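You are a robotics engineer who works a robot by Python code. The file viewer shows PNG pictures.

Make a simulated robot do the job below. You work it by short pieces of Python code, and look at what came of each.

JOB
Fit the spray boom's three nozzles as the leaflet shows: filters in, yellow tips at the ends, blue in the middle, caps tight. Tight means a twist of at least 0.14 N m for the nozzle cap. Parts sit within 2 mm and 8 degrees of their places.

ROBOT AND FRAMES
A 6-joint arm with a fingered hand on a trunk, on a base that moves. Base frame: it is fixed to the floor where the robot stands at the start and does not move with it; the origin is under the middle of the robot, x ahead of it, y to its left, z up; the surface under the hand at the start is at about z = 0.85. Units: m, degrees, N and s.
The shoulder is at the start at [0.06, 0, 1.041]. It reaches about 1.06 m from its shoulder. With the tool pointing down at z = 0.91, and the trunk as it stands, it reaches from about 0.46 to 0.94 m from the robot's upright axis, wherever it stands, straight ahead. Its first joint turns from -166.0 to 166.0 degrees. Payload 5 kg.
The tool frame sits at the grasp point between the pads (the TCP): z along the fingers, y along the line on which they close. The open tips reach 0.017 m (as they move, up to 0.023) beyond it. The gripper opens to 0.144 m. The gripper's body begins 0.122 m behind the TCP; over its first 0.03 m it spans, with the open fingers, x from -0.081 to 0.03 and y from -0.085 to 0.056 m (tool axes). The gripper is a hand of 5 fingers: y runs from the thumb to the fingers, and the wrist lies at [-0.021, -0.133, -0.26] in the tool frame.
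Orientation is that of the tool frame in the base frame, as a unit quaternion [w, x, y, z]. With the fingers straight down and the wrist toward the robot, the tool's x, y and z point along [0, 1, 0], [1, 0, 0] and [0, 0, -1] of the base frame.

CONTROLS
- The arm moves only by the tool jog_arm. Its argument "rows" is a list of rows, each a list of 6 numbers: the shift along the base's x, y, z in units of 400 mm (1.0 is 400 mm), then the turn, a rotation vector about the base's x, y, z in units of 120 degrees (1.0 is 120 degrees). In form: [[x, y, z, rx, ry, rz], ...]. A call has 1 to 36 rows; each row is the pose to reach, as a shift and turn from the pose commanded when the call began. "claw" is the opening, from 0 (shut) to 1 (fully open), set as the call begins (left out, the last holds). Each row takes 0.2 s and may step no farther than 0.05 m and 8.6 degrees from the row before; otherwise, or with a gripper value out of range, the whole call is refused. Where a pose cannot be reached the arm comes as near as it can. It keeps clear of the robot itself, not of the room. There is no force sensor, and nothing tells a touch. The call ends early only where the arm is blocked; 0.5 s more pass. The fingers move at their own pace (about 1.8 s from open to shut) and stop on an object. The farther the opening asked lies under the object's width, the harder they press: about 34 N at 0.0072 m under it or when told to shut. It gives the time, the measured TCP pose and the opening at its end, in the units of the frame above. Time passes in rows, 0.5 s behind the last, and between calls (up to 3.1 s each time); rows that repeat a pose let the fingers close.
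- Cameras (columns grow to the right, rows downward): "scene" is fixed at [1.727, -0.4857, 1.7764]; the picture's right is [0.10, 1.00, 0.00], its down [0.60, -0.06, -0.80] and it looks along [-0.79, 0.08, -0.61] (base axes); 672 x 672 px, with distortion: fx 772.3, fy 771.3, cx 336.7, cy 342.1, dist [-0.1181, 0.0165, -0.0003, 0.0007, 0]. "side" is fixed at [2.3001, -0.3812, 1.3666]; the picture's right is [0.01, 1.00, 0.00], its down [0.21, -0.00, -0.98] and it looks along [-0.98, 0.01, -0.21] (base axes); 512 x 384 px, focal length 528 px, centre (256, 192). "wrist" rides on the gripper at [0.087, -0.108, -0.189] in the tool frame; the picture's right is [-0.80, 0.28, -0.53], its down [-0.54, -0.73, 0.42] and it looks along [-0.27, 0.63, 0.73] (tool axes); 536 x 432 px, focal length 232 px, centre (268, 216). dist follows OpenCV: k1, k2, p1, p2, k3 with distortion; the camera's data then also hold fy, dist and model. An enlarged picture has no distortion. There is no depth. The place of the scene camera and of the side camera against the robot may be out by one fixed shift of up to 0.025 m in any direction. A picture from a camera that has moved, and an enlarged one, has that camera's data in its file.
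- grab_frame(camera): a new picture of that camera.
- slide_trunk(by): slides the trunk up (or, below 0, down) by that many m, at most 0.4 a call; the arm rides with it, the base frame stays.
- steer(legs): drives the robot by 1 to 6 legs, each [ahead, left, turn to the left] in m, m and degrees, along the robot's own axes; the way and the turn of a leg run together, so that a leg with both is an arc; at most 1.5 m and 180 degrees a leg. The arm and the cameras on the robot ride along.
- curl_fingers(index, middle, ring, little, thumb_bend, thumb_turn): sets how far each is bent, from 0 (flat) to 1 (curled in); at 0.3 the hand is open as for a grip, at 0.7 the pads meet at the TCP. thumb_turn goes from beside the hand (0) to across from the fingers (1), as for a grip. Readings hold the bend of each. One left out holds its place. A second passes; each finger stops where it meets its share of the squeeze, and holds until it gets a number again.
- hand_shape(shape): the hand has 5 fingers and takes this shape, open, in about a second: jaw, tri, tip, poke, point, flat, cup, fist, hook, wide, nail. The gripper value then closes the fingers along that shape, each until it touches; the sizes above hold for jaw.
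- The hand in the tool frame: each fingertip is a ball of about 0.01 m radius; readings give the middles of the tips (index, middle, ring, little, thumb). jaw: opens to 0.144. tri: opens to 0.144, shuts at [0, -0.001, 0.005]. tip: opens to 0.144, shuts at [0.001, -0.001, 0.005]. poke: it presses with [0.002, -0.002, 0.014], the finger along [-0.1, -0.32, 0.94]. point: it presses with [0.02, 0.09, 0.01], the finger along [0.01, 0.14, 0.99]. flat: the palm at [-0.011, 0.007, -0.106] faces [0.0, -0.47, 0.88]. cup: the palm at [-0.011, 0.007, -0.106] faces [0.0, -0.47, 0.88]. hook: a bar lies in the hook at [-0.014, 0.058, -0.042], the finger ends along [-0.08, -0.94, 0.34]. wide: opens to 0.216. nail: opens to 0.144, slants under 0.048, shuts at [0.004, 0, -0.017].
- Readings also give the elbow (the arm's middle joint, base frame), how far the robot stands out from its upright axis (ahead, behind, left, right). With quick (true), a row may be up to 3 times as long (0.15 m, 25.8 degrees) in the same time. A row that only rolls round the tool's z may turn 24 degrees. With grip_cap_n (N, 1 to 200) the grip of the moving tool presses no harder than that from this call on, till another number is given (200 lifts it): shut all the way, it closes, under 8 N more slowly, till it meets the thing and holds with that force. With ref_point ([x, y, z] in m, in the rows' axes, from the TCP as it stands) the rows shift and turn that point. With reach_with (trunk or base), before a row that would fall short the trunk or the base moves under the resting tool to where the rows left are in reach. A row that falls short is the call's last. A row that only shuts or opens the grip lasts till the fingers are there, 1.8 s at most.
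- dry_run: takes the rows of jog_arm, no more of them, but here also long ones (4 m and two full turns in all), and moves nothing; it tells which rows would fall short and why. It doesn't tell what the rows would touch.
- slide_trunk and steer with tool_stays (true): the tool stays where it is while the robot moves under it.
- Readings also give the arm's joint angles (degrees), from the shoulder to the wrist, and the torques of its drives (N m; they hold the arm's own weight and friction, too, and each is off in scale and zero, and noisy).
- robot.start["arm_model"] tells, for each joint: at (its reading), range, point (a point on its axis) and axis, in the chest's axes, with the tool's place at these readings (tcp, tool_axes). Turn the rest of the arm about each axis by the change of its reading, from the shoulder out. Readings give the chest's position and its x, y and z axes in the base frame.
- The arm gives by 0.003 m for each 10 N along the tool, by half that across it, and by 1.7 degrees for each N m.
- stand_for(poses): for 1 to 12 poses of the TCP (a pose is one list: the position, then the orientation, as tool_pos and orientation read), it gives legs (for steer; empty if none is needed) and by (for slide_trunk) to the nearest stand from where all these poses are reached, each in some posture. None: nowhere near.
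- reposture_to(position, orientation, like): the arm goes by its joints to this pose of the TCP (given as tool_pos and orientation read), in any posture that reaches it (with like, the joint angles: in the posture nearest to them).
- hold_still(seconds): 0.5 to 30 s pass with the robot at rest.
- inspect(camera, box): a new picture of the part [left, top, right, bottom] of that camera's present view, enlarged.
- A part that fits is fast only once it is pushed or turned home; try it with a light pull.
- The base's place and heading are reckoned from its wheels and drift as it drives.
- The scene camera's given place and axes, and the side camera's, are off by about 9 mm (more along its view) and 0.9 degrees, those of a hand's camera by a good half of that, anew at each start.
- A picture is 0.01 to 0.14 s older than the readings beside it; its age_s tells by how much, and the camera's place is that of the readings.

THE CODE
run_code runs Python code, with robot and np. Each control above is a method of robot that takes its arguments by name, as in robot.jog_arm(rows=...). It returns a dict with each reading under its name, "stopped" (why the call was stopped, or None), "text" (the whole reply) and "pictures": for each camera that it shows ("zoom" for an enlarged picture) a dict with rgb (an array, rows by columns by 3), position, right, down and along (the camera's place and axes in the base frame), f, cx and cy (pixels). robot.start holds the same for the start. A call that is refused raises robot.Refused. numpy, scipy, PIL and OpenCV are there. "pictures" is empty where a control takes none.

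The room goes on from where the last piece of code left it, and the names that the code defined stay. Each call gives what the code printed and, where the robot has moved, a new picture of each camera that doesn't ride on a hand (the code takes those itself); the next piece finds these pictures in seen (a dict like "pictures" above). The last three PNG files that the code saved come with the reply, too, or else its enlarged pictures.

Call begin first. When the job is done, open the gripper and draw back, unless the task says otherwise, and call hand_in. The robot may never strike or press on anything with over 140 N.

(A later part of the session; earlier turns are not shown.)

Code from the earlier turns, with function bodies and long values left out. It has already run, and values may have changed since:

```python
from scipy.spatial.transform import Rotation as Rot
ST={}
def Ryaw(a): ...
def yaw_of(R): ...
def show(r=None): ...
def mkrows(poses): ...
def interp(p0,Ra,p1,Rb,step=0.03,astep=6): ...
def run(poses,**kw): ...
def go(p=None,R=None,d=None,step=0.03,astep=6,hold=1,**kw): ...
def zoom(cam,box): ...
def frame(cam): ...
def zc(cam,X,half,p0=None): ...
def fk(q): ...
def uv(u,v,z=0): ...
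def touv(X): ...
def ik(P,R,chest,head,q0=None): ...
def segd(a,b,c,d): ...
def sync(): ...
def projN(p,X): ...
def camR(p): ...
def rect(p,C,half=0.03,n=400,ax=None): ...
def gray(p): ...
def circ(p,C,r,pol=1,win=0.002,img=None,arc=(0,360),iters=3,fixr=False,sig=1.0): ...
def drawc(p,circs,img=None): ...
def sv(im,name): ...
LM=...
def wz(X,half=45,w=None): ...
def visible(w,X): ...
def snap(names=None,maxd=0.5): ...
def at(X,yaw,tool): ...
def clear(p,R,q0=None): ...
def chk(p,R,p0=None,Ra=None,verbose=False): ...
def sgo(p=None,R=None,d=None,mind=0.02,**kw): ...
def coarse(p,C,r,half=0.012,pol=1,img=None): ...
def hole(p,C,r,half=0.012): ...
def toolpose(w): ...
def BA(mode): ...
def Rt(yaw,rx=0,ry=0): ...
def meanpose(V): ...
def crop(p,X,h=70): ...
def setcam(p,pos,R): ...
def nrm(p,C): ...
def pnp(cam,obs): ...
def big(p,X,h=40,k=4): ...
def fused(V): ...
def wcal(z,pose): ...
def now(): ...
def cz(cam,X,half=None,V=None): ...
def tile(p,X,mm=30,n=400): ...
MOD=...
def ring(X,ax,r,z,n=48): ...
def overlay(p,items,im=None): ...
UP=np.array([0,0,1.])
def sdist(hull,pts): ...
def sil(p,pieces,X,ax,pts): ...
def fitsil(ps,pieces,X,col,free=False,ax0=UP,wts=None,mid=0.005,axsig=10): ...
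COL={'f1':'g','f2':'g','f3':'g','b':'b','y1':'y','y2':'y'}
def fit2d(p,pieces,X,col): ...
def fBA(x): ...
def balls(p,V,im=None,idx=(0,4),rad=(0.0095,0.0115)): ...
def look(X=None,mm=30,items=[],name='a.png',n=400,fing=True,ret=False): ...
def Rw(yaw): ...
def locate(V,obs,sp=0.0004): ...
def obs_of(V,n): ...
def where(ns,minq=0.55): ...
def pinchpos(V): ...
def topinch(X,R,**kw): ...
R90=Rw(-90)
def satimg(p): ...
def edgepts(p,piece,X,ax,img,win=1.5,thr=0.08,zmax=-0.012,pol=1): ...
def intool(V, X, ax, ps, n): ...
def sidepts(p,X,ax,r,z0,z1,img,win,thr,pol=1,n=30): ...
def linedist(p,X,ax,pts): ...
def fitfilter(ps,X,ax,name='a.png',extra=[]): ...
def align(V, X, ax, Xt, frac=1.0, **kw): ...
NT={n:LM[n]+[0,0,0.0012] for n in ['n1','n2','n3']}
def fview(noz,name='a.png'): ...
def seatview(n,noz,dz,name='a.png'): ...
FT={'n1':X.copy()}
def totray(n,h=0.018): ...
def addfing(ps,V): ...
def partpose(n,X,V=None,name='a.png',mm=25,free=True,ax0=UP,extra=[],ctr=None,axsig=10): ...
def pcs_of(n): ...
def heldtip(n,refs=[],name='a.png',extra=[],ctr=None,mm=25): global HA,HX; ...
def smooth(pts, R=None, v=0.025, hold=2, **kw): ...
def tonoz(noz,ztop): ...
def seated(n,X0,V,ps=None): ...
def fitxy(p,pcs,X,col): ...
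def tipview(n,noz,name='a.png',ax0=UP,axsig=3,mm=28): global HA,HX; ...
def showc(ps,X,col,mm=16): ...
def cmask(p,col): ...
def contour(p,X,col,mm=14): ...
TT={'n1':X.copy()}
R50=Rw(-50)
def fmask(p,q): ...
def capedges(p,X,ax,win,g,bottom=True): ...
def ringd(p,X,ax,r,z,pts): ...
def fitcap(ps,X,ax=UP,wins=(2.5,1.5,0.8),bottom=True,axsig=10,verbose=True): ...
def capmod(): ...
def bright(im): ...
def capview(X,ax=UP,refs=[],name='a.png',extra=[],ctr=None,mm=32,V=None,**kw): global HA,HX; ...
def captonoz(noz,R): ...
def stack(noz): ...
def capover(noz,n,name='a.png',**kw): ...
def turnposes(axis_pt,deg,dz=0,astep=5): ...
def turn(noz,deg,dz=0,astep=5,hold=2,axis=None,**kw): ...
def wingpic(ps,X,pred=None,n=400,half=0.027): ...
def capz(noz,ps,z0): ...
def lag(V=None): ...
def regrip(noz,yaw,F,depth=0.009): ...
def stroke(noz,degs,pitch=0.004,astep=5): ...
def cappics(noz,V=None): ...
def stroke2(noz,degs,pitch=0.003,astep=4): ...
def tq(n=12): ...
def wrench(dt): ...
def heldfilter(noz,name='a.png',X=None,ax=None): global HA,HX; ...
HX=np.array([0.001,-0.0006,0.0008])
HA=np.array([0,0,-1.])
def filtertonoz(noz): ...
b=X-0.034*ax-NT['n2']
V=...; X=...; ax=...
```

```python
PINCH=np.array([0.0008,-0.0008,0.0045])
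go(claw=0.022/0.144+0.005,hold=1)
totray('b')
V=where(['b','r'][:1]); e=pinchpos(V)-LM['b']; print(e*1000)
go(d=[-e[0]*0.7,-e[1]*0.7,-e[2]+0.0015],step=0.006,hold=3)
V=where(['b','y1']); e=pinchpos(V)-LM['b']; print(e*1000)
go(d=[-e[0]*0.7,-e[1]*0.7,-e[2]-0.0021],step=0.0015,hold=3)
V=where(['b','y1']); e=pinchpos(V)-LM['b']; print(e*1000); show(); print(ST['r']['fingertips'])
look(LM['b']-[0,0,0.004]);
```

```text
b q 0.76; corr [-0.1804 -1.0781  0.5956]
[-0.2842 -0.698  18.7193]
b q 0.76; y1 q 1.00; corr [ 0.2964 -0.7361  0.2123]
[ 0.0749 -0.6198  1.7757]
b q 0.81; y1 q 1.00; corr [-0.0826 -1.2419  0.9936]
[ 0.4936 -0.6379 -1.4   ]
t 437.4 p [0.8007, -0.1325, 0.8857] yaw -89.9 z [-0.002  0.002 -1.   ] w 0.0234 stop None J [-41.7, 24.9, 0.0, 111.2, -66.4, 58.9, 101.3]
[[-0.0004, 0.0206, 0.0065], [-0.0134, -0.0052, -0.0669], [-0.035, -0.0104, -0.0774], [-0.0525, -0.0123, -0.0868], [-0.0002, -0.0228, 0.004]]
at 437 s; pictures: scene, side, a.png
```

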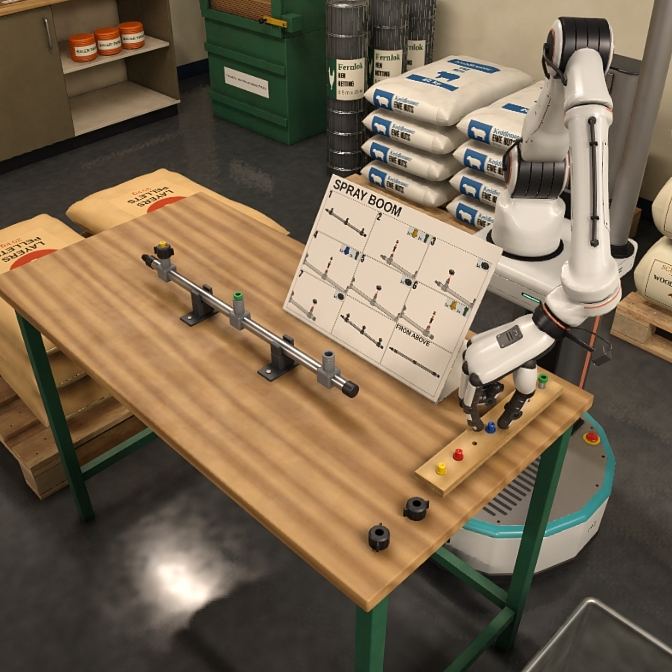

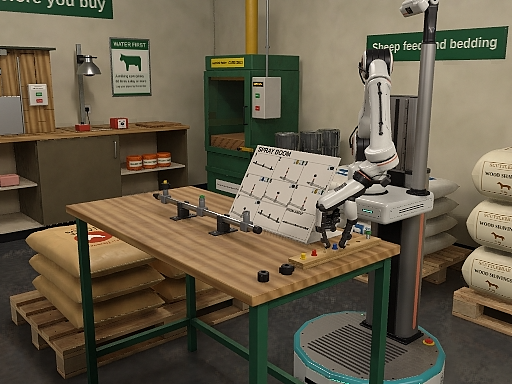

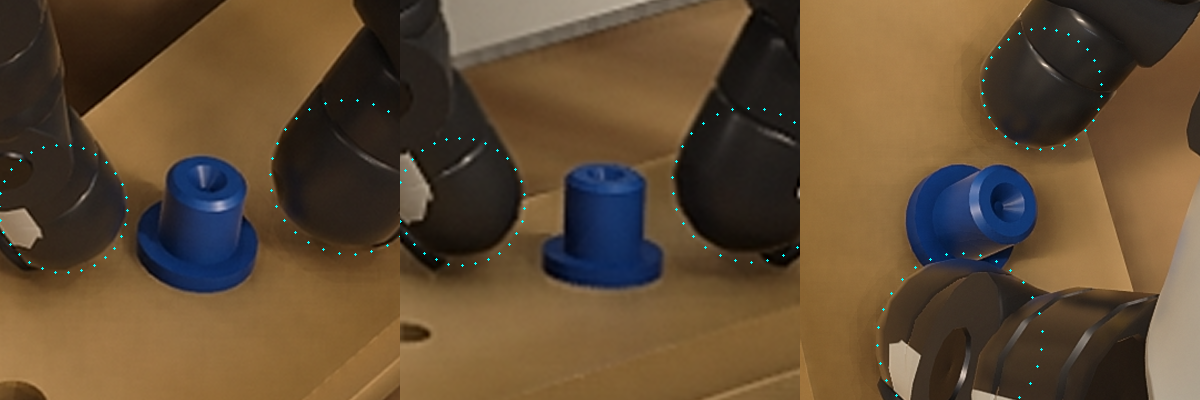

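```python
go(d=[-0.0003,0.0002,-0.0009],hold=2)
r=go(claw=0,grip_cap_n=5,hold=8); show(); print(r['fingertips'])
go(d=[0,0,0.008],step=0.002,hold=0); go(d=[0,0,0.012],step=0.004,hold=3); show(); print(ST['r']['fingertips'])
def pcs_of(n): return MOD['f'][:1] if n[0]=='f' else MOD['t']
def heldtip(n,refs=[],name='a.png',mm=22):
    global HX,HA
    V=where(refs) if refs else now(); P,R=V['pose']; X0=P+R.apply(HX)
    ps=addfing([cz('scene',X0),cz('side',X0),cz('wrist',X0,V=V)],V)
    X,ax,info,cs=fitsil(ps,MOD['t2'],X0,COL[n],free=False,mid=0.008)
    X,ax,info,cs=fitsil(ps,MOD['t2'],X,COL[n],free=True,axsig=2,mid=0.008)
    HX,HA=intool(V,X,ax,ps,'t'); print('tilt',np.degrees(ax[:2]).round(1),'in tool',HX*1000,info)
    c=X-0.01*ax
    sv(np.vstack([np.hstack([overlay(tile(p,c,mm),[(MOD['t2'],X,ax)]) for p in ps]),np.hstack([bright(tile(p,c,mm)['rgb']) for p in ps])]),name)
    return X,ax,V,ps
HX=np.array([0,-0.002,0.003])
X,ax,V,ps=heldtip('b',['y1'])
```

```text
t 440.7 p [0.8008, -0.1328, 0.8861] yaw -89.9 z [ 0.002  0.    -1.   ] w 0.0033 stop None J [-41.7, 24.8, 0.0, 111.3, -66.5, 58.7, 101.5]
[[0.0008, 0.0131, 0.006], [-0.0135, -0.0034, -0.0795], [-0.0366, -0.0071, -0.0906], [-0.0526, -0.0087, -0.0982], [-0.0001, -0.0164, 0.0048]]
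t 443.1 p [0.7987, -0.1327, 0.9048] yaw -89.9 z [-0.     0.004 -1.   ] w 0.0033 stop None J [-41.6, 22.8, 0.0, 111.0, -65.3, 60.4, 98.5]
[[0.0008, 0.0131, 0.006], [-0.0135, -0.0034, -0.0795], [-0.0366, -0.0071, -0.0906], [-0.0526, -0.0087, -0.0982], [-0.0001, -0.0164, 0.0048]]
y1 q 1.00; corr [-0.0197 -0.6628  0.6533]
tilt [ 4.9 -0.2] in tool [ 1.2915 -1.7442  2.9203] [(126, -0.08, 0.67), (75, -0.52, 0.45), (107, 0.01, 0.69)]
at 443 s; pictures: scene, side, a.png
```

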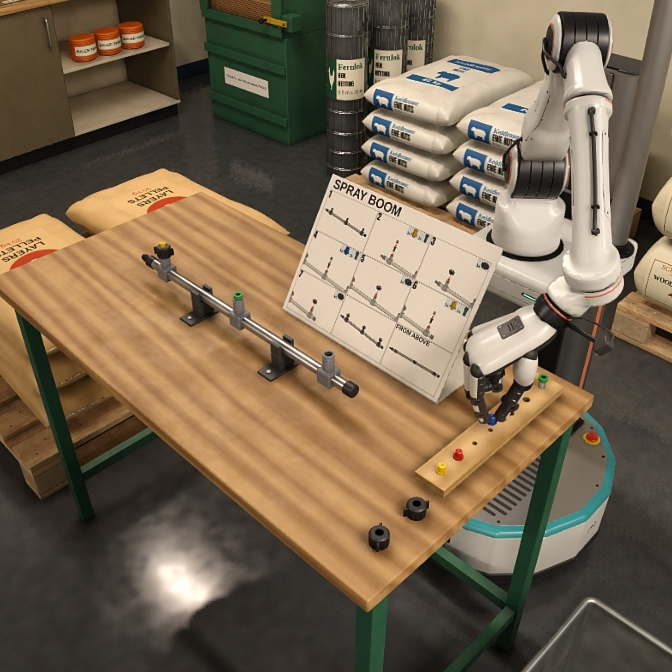

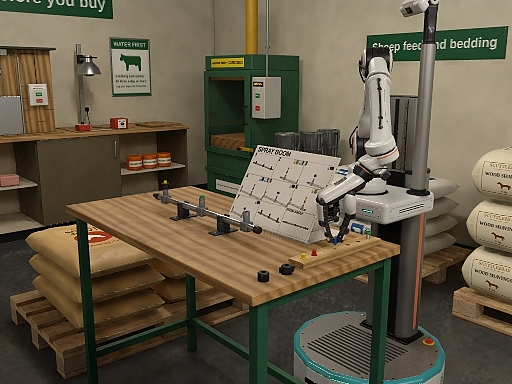

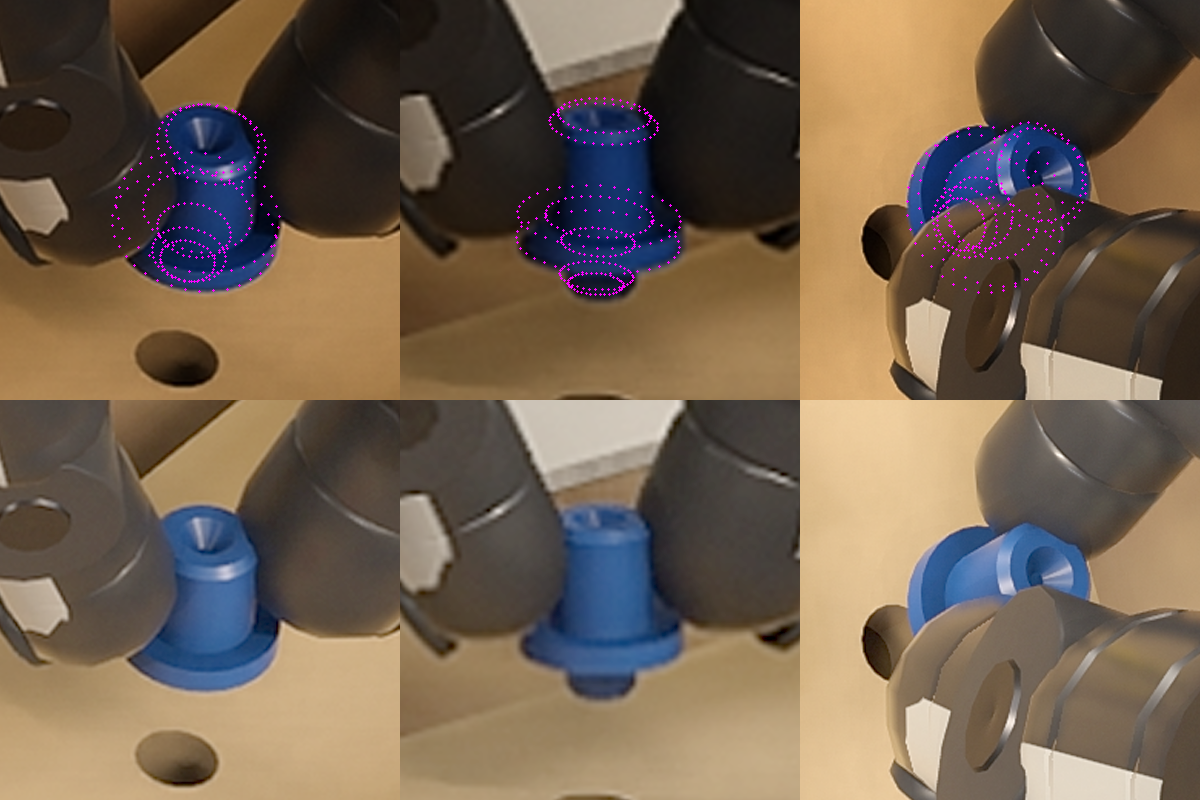

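```python
HX=np.array([0.0006,-0.0018,0.0033])
tonoz('n2',FT['n2'][2]+0.020+0.009); show()
X,ax,V,ps=tipview('b','n2',axsig=2)
sv(showc(ps,X-0.01*ax,'b')[:400],'b.png')
```

```text
t 452.6 p [0.4705, -0.5584, 0.9902] yaw -89.9 z [-0.     0.004 -1.   ] w 0.0037 stop None J [21.7, 19.3, 0.0, 102.0, -33.1, 29.5, 30.4]
wrist corr [ 0.1882 -0.0865 -0.0339]
tip top-filter [ 0.5356 -2.2929 30.6213] tilt [ 1.5 -6.3] stem end [ 0.0052 -0.1035 10.7485] in tool [ 1.3224 -0.7367  2.0817] [(74, 0.01, 0.73), (44, -0.07, 0.8), (169, 0.02, 0.84)]
at 453 s; pictures: scene, side, a.png, b.png
```

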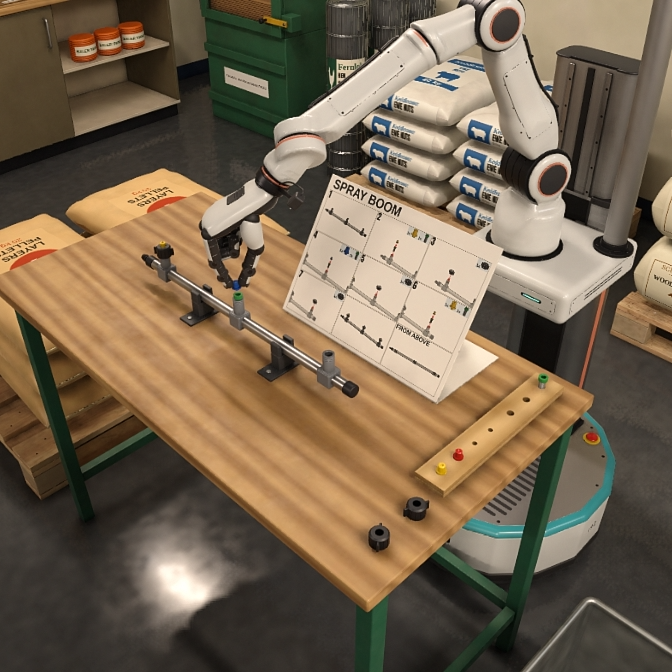

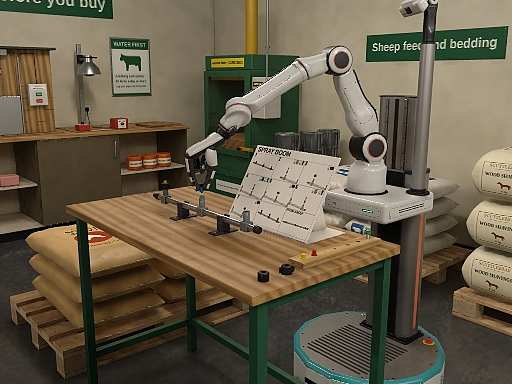

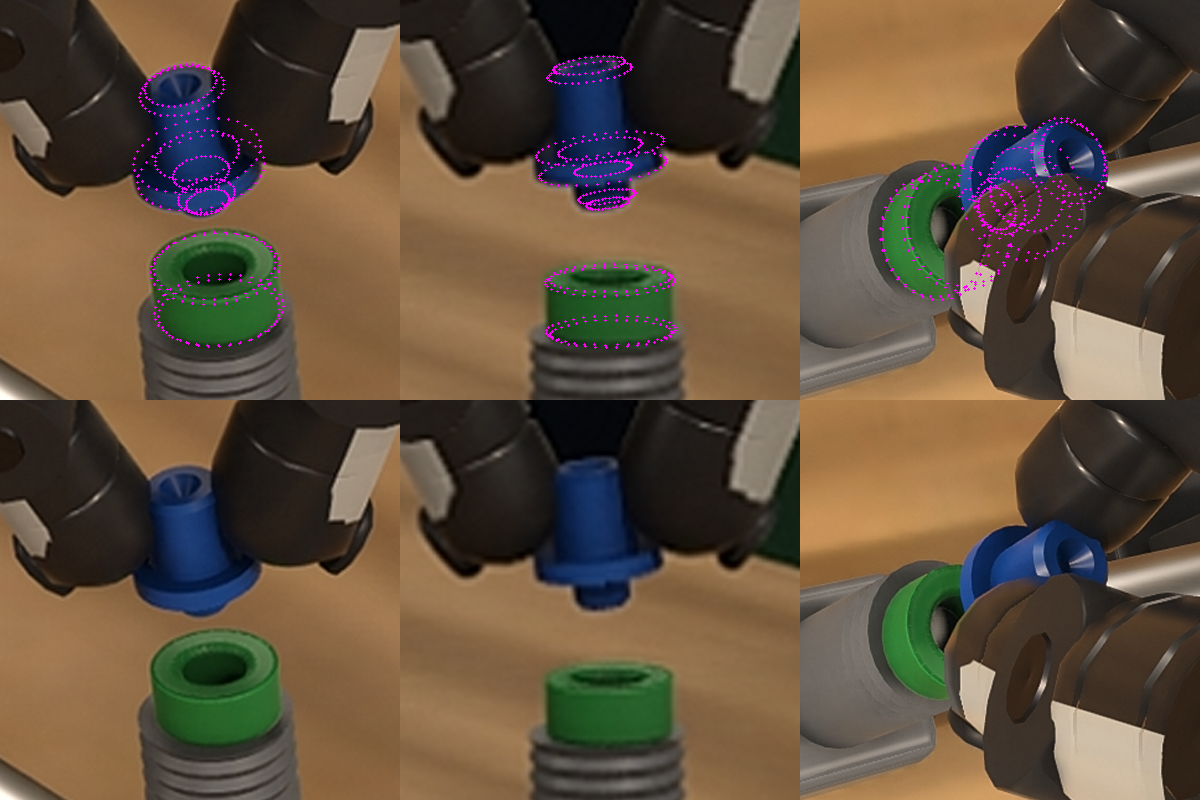

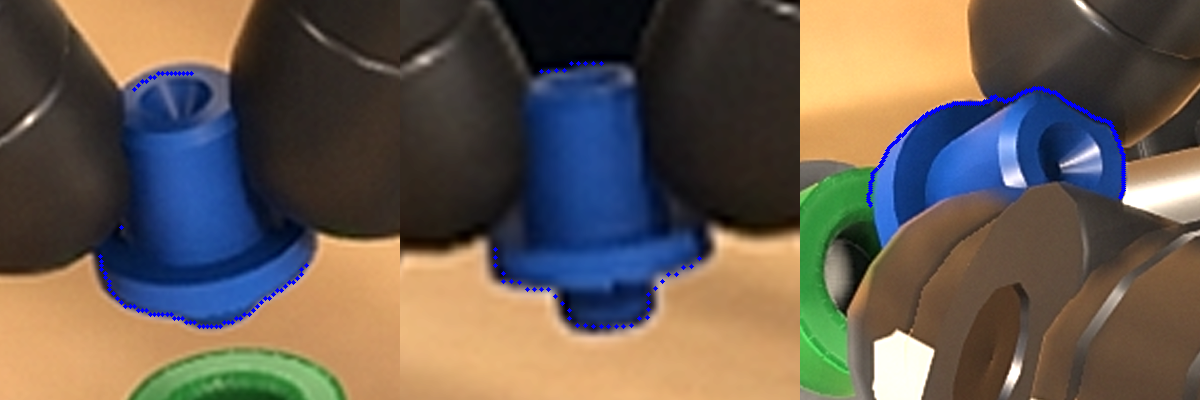

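```python
c=np.cross(ax,UP); print(clear(ST['cp']-[0,0,0.015],Rot.from_rotvec(c)*ST['cR'])[:3])
align(V,X,ax,FT['n2']+[0,0,0.020+0.008],frac=0.9,step=0.01,astep=1,hold=2)
X,ax,V,ps=tipview('b','n2',axsig=2,name='b.png')
e=X-0.017*ax-FT['n2']
go(d=[-e[0],-e[1],-(X-FT['n2'])[2]+0.0225],step=0.002,hold=3)
X,ax,V,ps=tipview('b','n2',axsig=2); show()
```

```text
(np.float64(0.10142140904113589), 15, np.float64(3.5112550217633656e-11))
wrist corr [ 0.3311 -0.5809  0.2057]
tip top-filter [ 0.2928 -0.3184 27.6098] tilt [-0.  -0.5] stem end [ 0.2993 -0.142   7.6105] in tool [ 1.1517 -0.7258  2.3095] [(77, 0.02, 0.68), (47, -0.11, 0.77), (174, 0.06, 0.84)]
wrist corr [-0.1644 -0.128   0.1395]
tip top-filter [-0.5716  0.5533 22.4774] tilt [-0.9 -0.3] stem end [-0.2477  0.6442  2.4802] in tool [ 1.1412 -1.1851  2.6339] [(90, 0.0, 0.79), (49, -0.25, 0.45), (103, -0.02, 0.6)]
t 455.8 p [0.4699, -0.5565, 0.9835] yaw -89.8 z [ 0.0262 -0.0918 -0.9954] w 0.0043 stop None J [21.6, 17.0, 0.0, 108.7, -45.0, 19.6, 48.3]
at 456 s; pictures: scene, side, b.png, a.png
```

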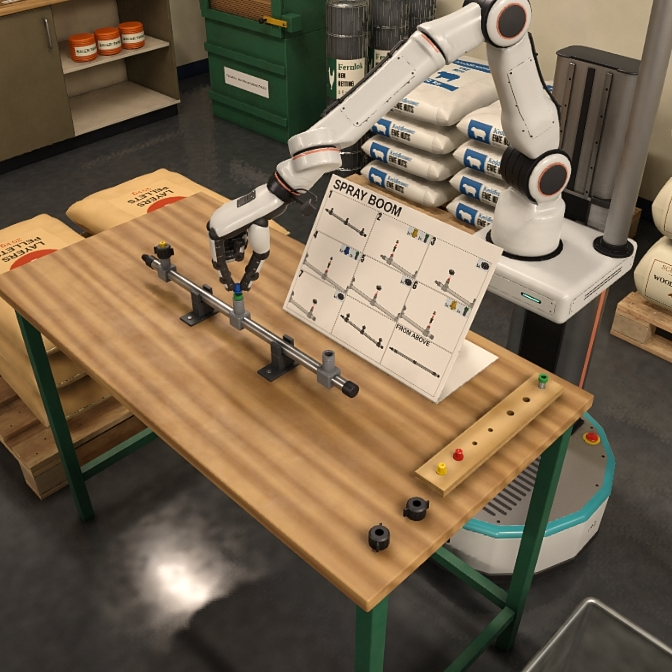

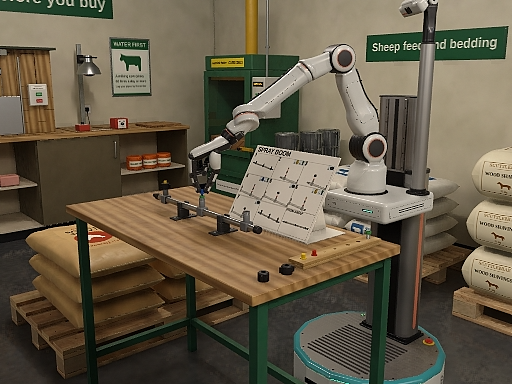

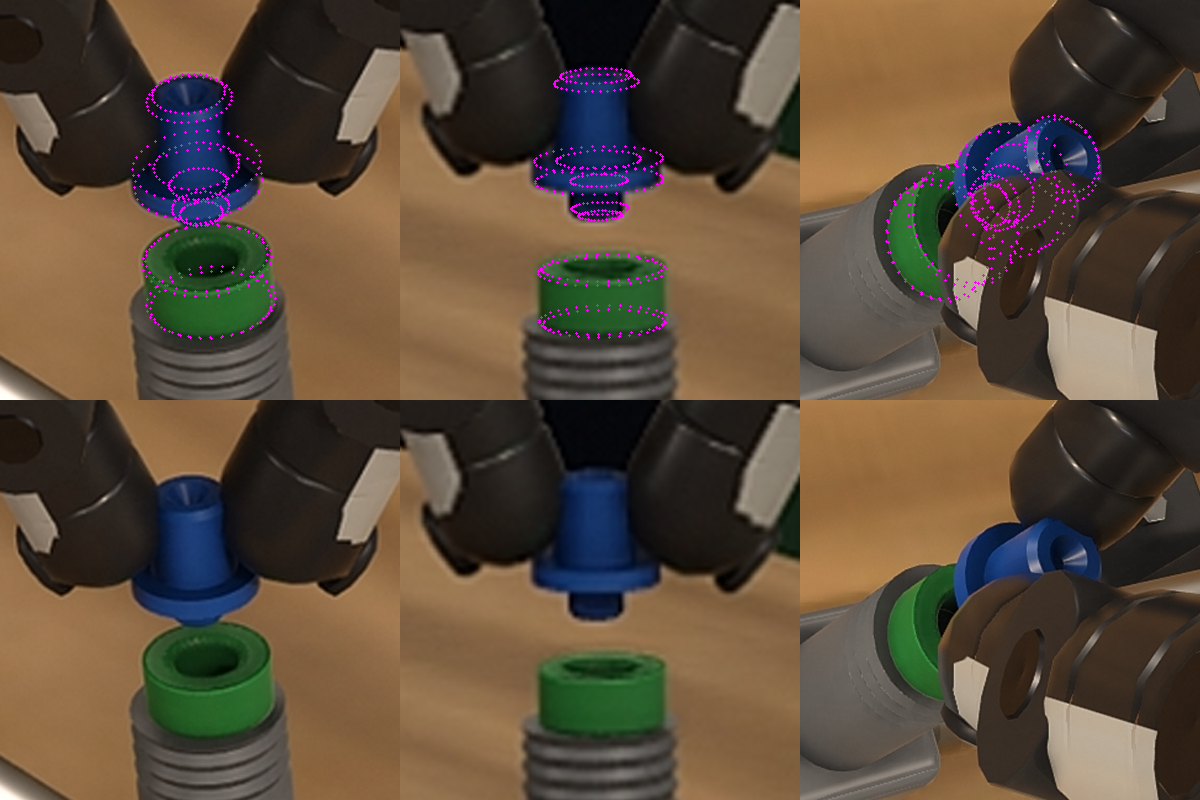

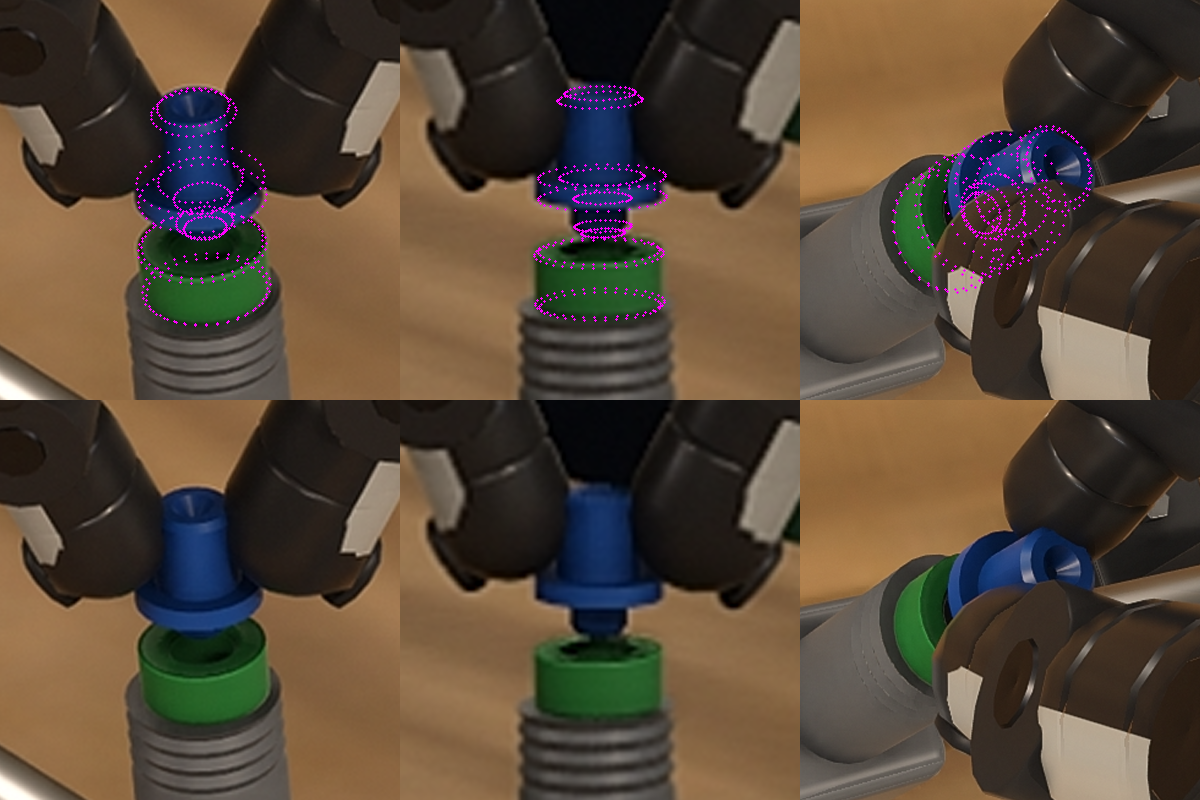

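```python
go(d=[0.0002,-0.0003,-0.0075],step=0.0015,hold=3)
X,ax,V,ps=tipview('b','n2',axsig=2,name='b.png'); show()
if (X-FT['n2'])[2]<0.0163 and np.linalg.norm((X-FT['n2'])[:2])<0.0015:
    go(claw=0.026/0.144+0.005,hold=5)
    go(d=[0,0,0.012],step=0.006,hold=0); go(d=[0,0,0.02],R=R90,step=0.008,hold=3)
    X,ax,V,ps=seatview('b','n2',0.023); TT['n2']=X.copy()
```

```text
wrist corr [ 0.7898 -0.3701 -0.097 ]
tip top-filter [ 0.7092  0.8459 15.0347] tilt [3.4 2.5] stem end [-0.4724 -0.0401 -4.9107] in tool [ 1.6319 -1.4897  2.4352] [(100, -0.04, 0.69), (46, -0.2, 0.46), (109, 0.02, 0.6)]
t 457.7 p [0.4692, -0.5558, 0.976] yaw -89.8 z [ 0.0262 -0.0918 -0.9954] w 0.0043 stop None J [21.5, 17.7, 0.0, 108.9, -47.0, 18.8, 50.9]
top [ 0.4707 -0.5546  0.9718] tilt deg [ 0.5 -0.3] in tool mm [ 0.96 -0.85 34.9 ] [(181, 0.04, 0.96), (99, 0.14, 0.68), (107, 0.07, 0.93)]
top-nozzle [-0.2404  1.1422 22.4125]
at 462 s; pictures: scene, side, b.png, a.png
```

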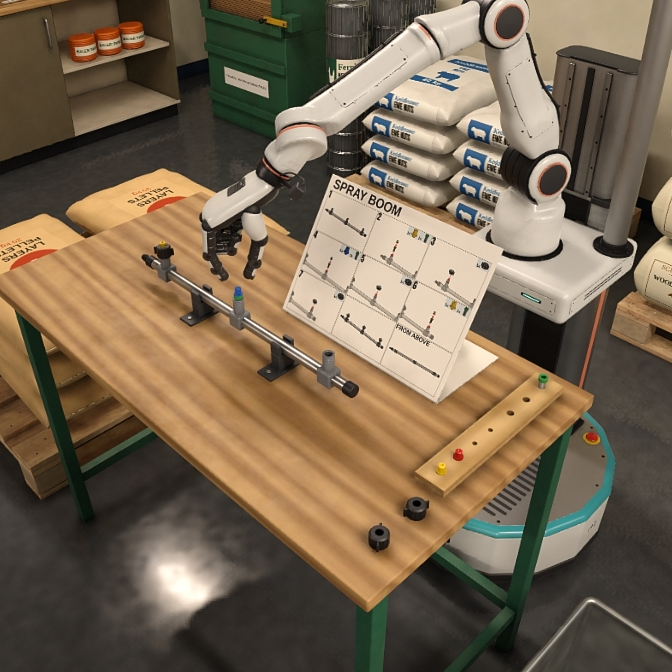

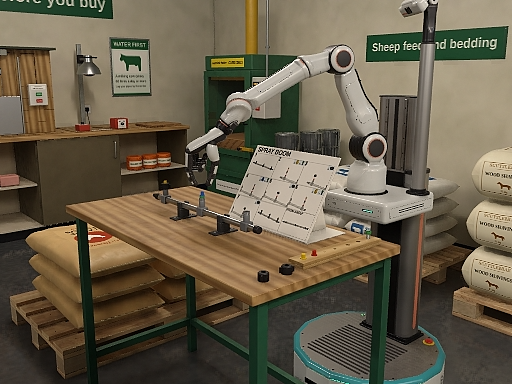

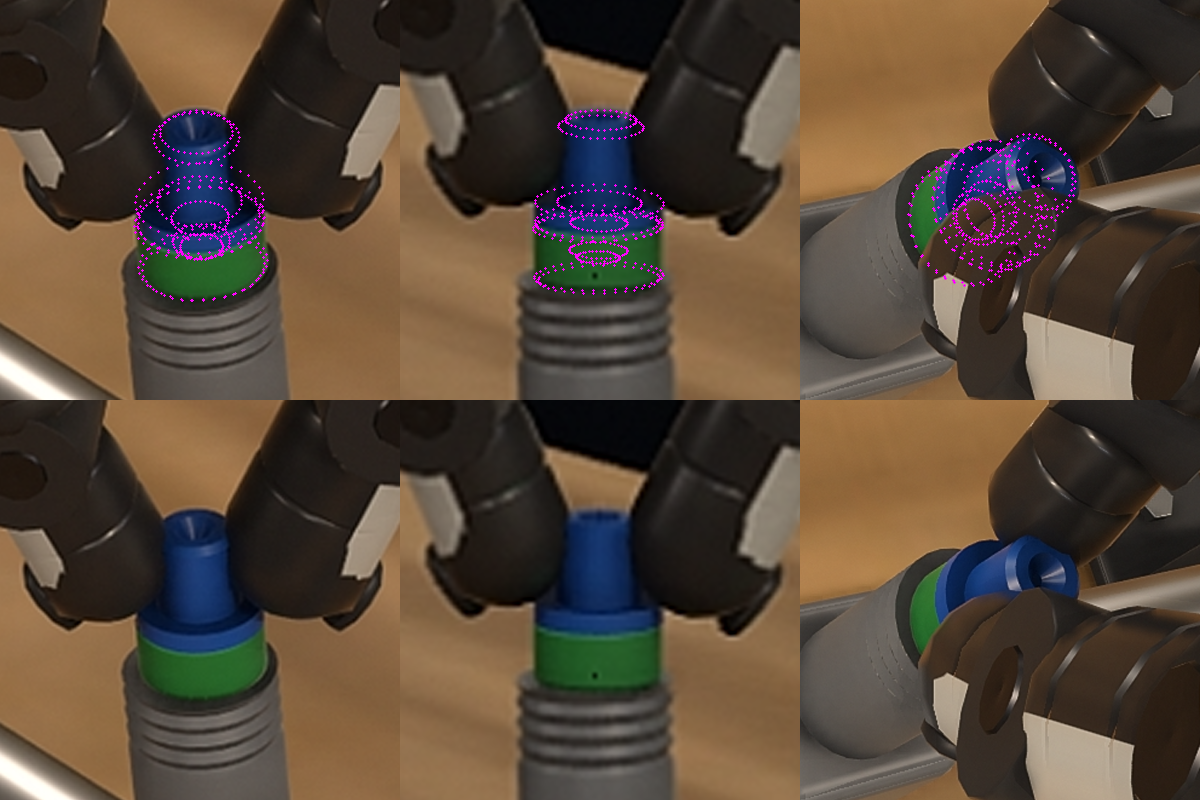

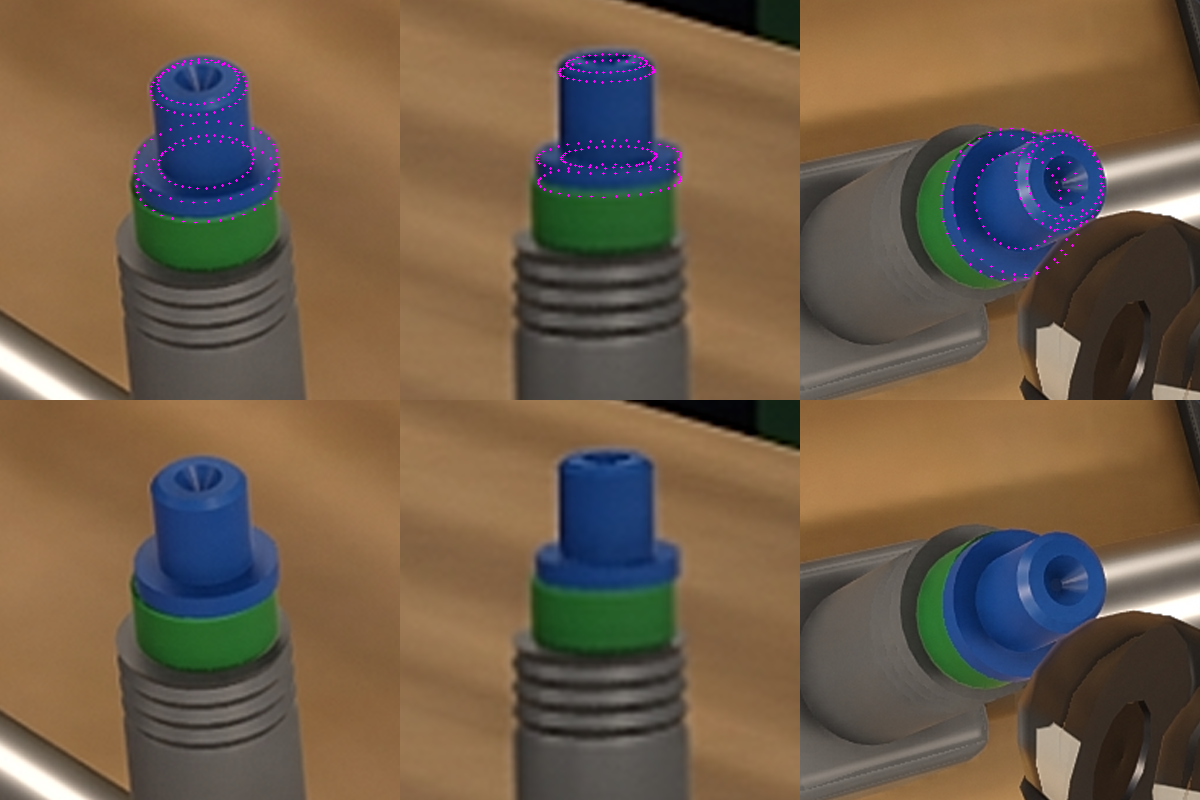

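```python
PINCH=np.array([0.0004,-0.0012,0.0045])
sgo(p=[ST['cp'][0],ST['cp'][1],1.03],claw=0.042/0.144+0.005)
R25=Rw(-25)
sgo(uv(0.2,0.80,1.04),Rw(-60),step=0.04); sgo(uv(0.54,0.833,1.03),R25,step=0.04)
topinch(LM['c2']+[0,0,0.02],R25,step=0.02,hold=3)
V=where(['c2','c3']); e=pinchpos(V)-LM['c2']; print(e*1000); show()
go(d=[-e[0]*0.7,-e[1]*0.7,-e[2]-0.008],step=0.006,hold=3)
V=where(['c2','c3']); e=pinchpos(V)-LM['c2']; print(e*1000); show()
look(LM['c2']-[0,0,0.008],mm=42);
```

```text
c2 q 0.91; c3 q 0.73; corr [-0.3738 -0.2016  0.1712]
[-0.7526  0.1357 20.045 ]
t 470.2 p [0.9539, -0.288, 0.8974] yaw -24.9 z [ 0.0011 -0.0017 -1.    ] w 0.0403 stop None J [-19.0, 41.0, 0.0, 82.3, 5.2, 23.1, -21.3]
c2 q 0.96; c3 q 0.51; corr [-0.0383 -0.1034  0.0566]
[-0.1388  0.1694 -7.2276]
t 471.9 p [0.9535, -0.2877, 0.8714] yaw -24.9 z [ 0.0011 -0.0017 -1.    ] w 0.0403 stop None J [-19.0, 43.4, 0.0, 82.5, 7.5, 20.1, -22.2]
at 472 s; pictures: scene, side, a.png
```

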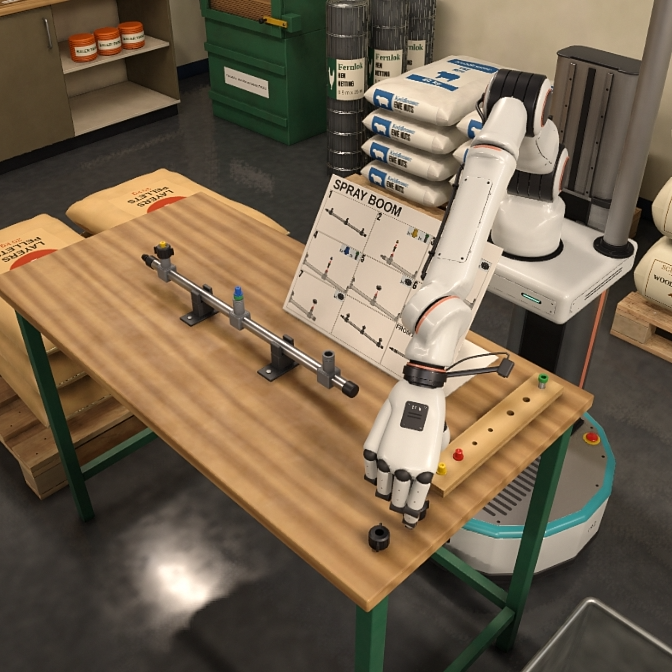

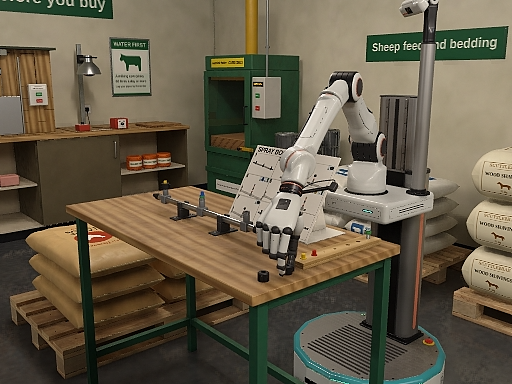

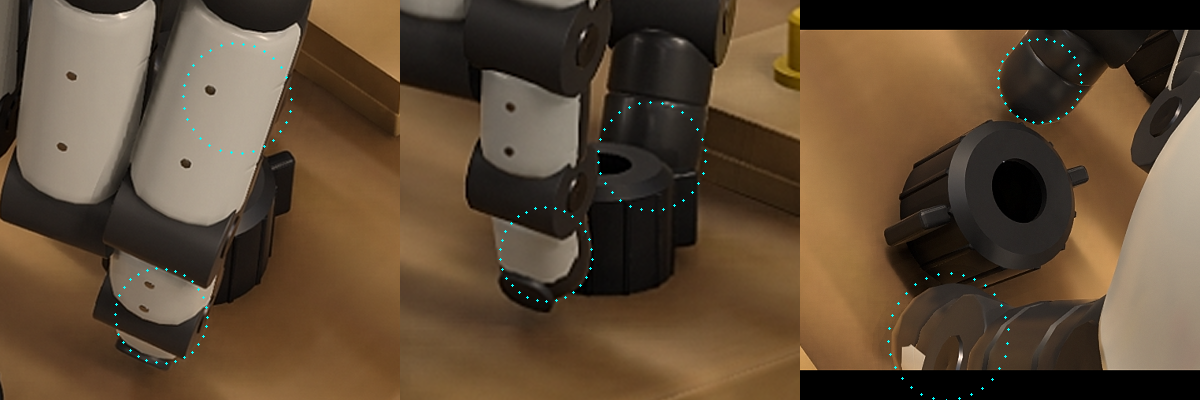

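```python
go(d=[0,0,-0.0006],hold=1)
r=go(claw=0,grip_cap_n=8,hold=8); show(); print(r['fingertips'])
go(d=[0,0,0.008],step=0.002,hold=0); go(d=[0,0,0.042],step=0.007,hold=0)
sgo(d=[0,0,0.02],R=Rw(-55),astep=3,hold=3)
V=now(); P,R=V['pose']
X,ax,V,ps=capview(P+R.apply([0.0004,-0.0015,-0.004]),V=V,axsig=5)
```

```text
t 475.2 p [0.9538, -0.2877, 0.871] yaw -24.9 z [ 0.0011 -0.0017 -1.    ] w 0.0236 stop None J [-19.0, 43.4, 0.0, 82.5, 7.5, 20.1, -22.1]
[[0.0003, 0.0214, 0.0068], [-0.0116, -0.0029, -0.0834], [-0.0357, -0.0059, -0.0927], [-0.0535, -0.008, -0.099], [0.0003, -0.024, 0.0045]]
cap [ 0.9539 -0.2879  0.9438] tilt [-0.6 -0.8] [[('h', 90, 0.01), ('b', 25, 0.01), ('t', 13, 0.33)], [('h', 90, -0.05), ('b', 37, -0.0)], [('h', 73, -0.21), ('b', 18, 0.24), ('t', 28, -0.0)]]
 in tool [ 0.123  -1.0196 -3.6273] [-0.9  0.3] w 0.0241
at 481 s; pictures: scene, side, a.png
```

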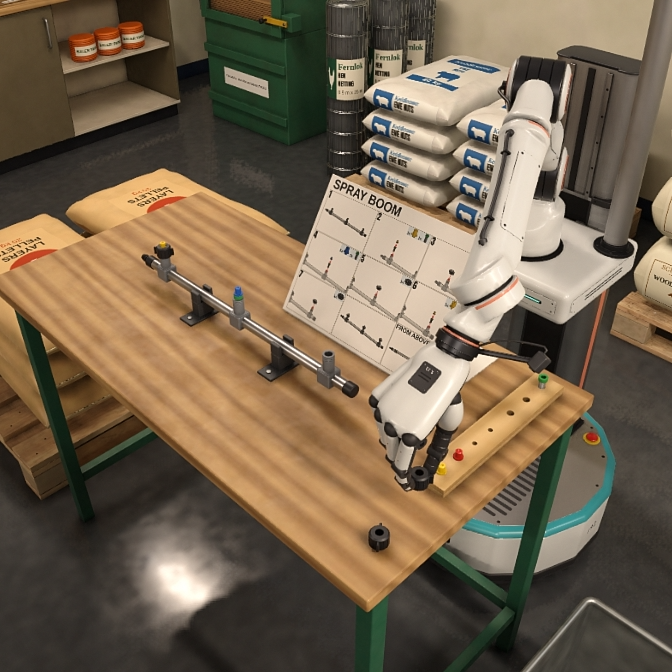

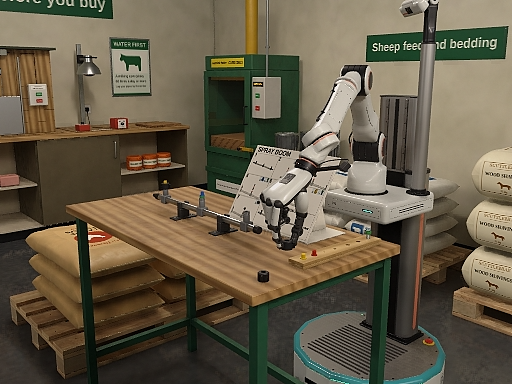

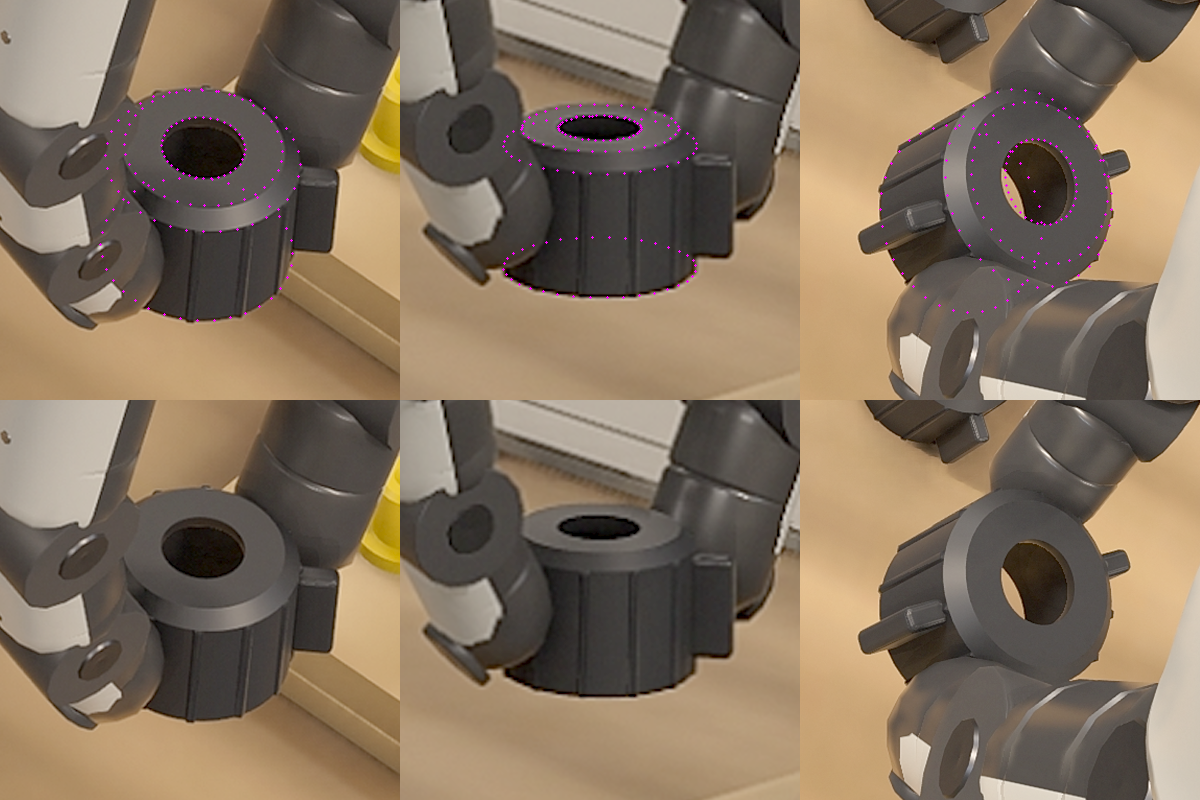

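```python
captonoz('n2',R50); show()
X,ax,V,ps=capover('n2','b',name='b.png',axsig=5)
aim=NT['n2']+0.5*(TT['n2']-NT['n2'])*[1,1,0]
e=X-aim; print(e*1000)
if np.linalg.norm(e[:2])<0.003 and np.linalg.norm(ax[:2])<0.035:
    go(d=[-e[0],-e[1],-0.005],step=0.003,hold=0)
    go(d=[0,0,-e[2]+0.005+0.0275],step=0.003,hold=3)
    X,ax,V,ps=capover('n2','b',axsig=3); show()
```

```text
t 489.0 p [0.4705, -0.5569, 0.9982] yaw -50.2 z [ 0.  0. -1.] w 0.0254 stop None J [31.0, 22.2, 0.0, 96.6, 24.6, 38.6, -65.5]
cap [ 0.4708 -0.556   1.0012] tilt [-1.3  1.4] [[('h', 90, 0.01), ('b', 32, 0.15)], [('h', 90, -0.08), ('b', 36, -0.07)], [('h', 70, -0.09), ('b', 20, -0.08), ('t', 27, 0.51)]]
 in tool [ 0.392  -0.6765 -3.0331] [-0.1 -2. ] w 0.0254
cap top-noz [-0.117  -0.2739 51.799 ] bottom [ 0.4309 -0.8328 28.5121] tip [-0.2404  1.1422 22.4125]
[ 0.0032 -0.845  51.799 ]
cap [ 0.4716 -0.5567  0.9773] tilt [-0.1 -0.7] [[('h', 85, 0.0), ('b', 21, 0.12)], [('h', 90, 0.01), ('b', 20, -0.05)], [('h', 76, 0.0), ('b', 18, 0.17), ('t', 30, 0.23)]]
 in tool [ 0.0488  0.5522 -3.3545] [-0.5  0.5] w 0.0257
cap top-noz [ 0.6457 -0.9637 27.9122] bottom [ 0.6782 -0.6764  4.614 ] tip [-0.2404  1.1422 22.4125]
t 491.7 p [0.4703, -0.5569, 0.9742] yaw -50.2 z [ 0.  0. -1.] w 0.0257 stop None J [31.0, 23.9, 0.0, 98.0, 28.2, 35.8, -68.1]
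at 492 s; pictures: scene, side, b.png, a.png
```

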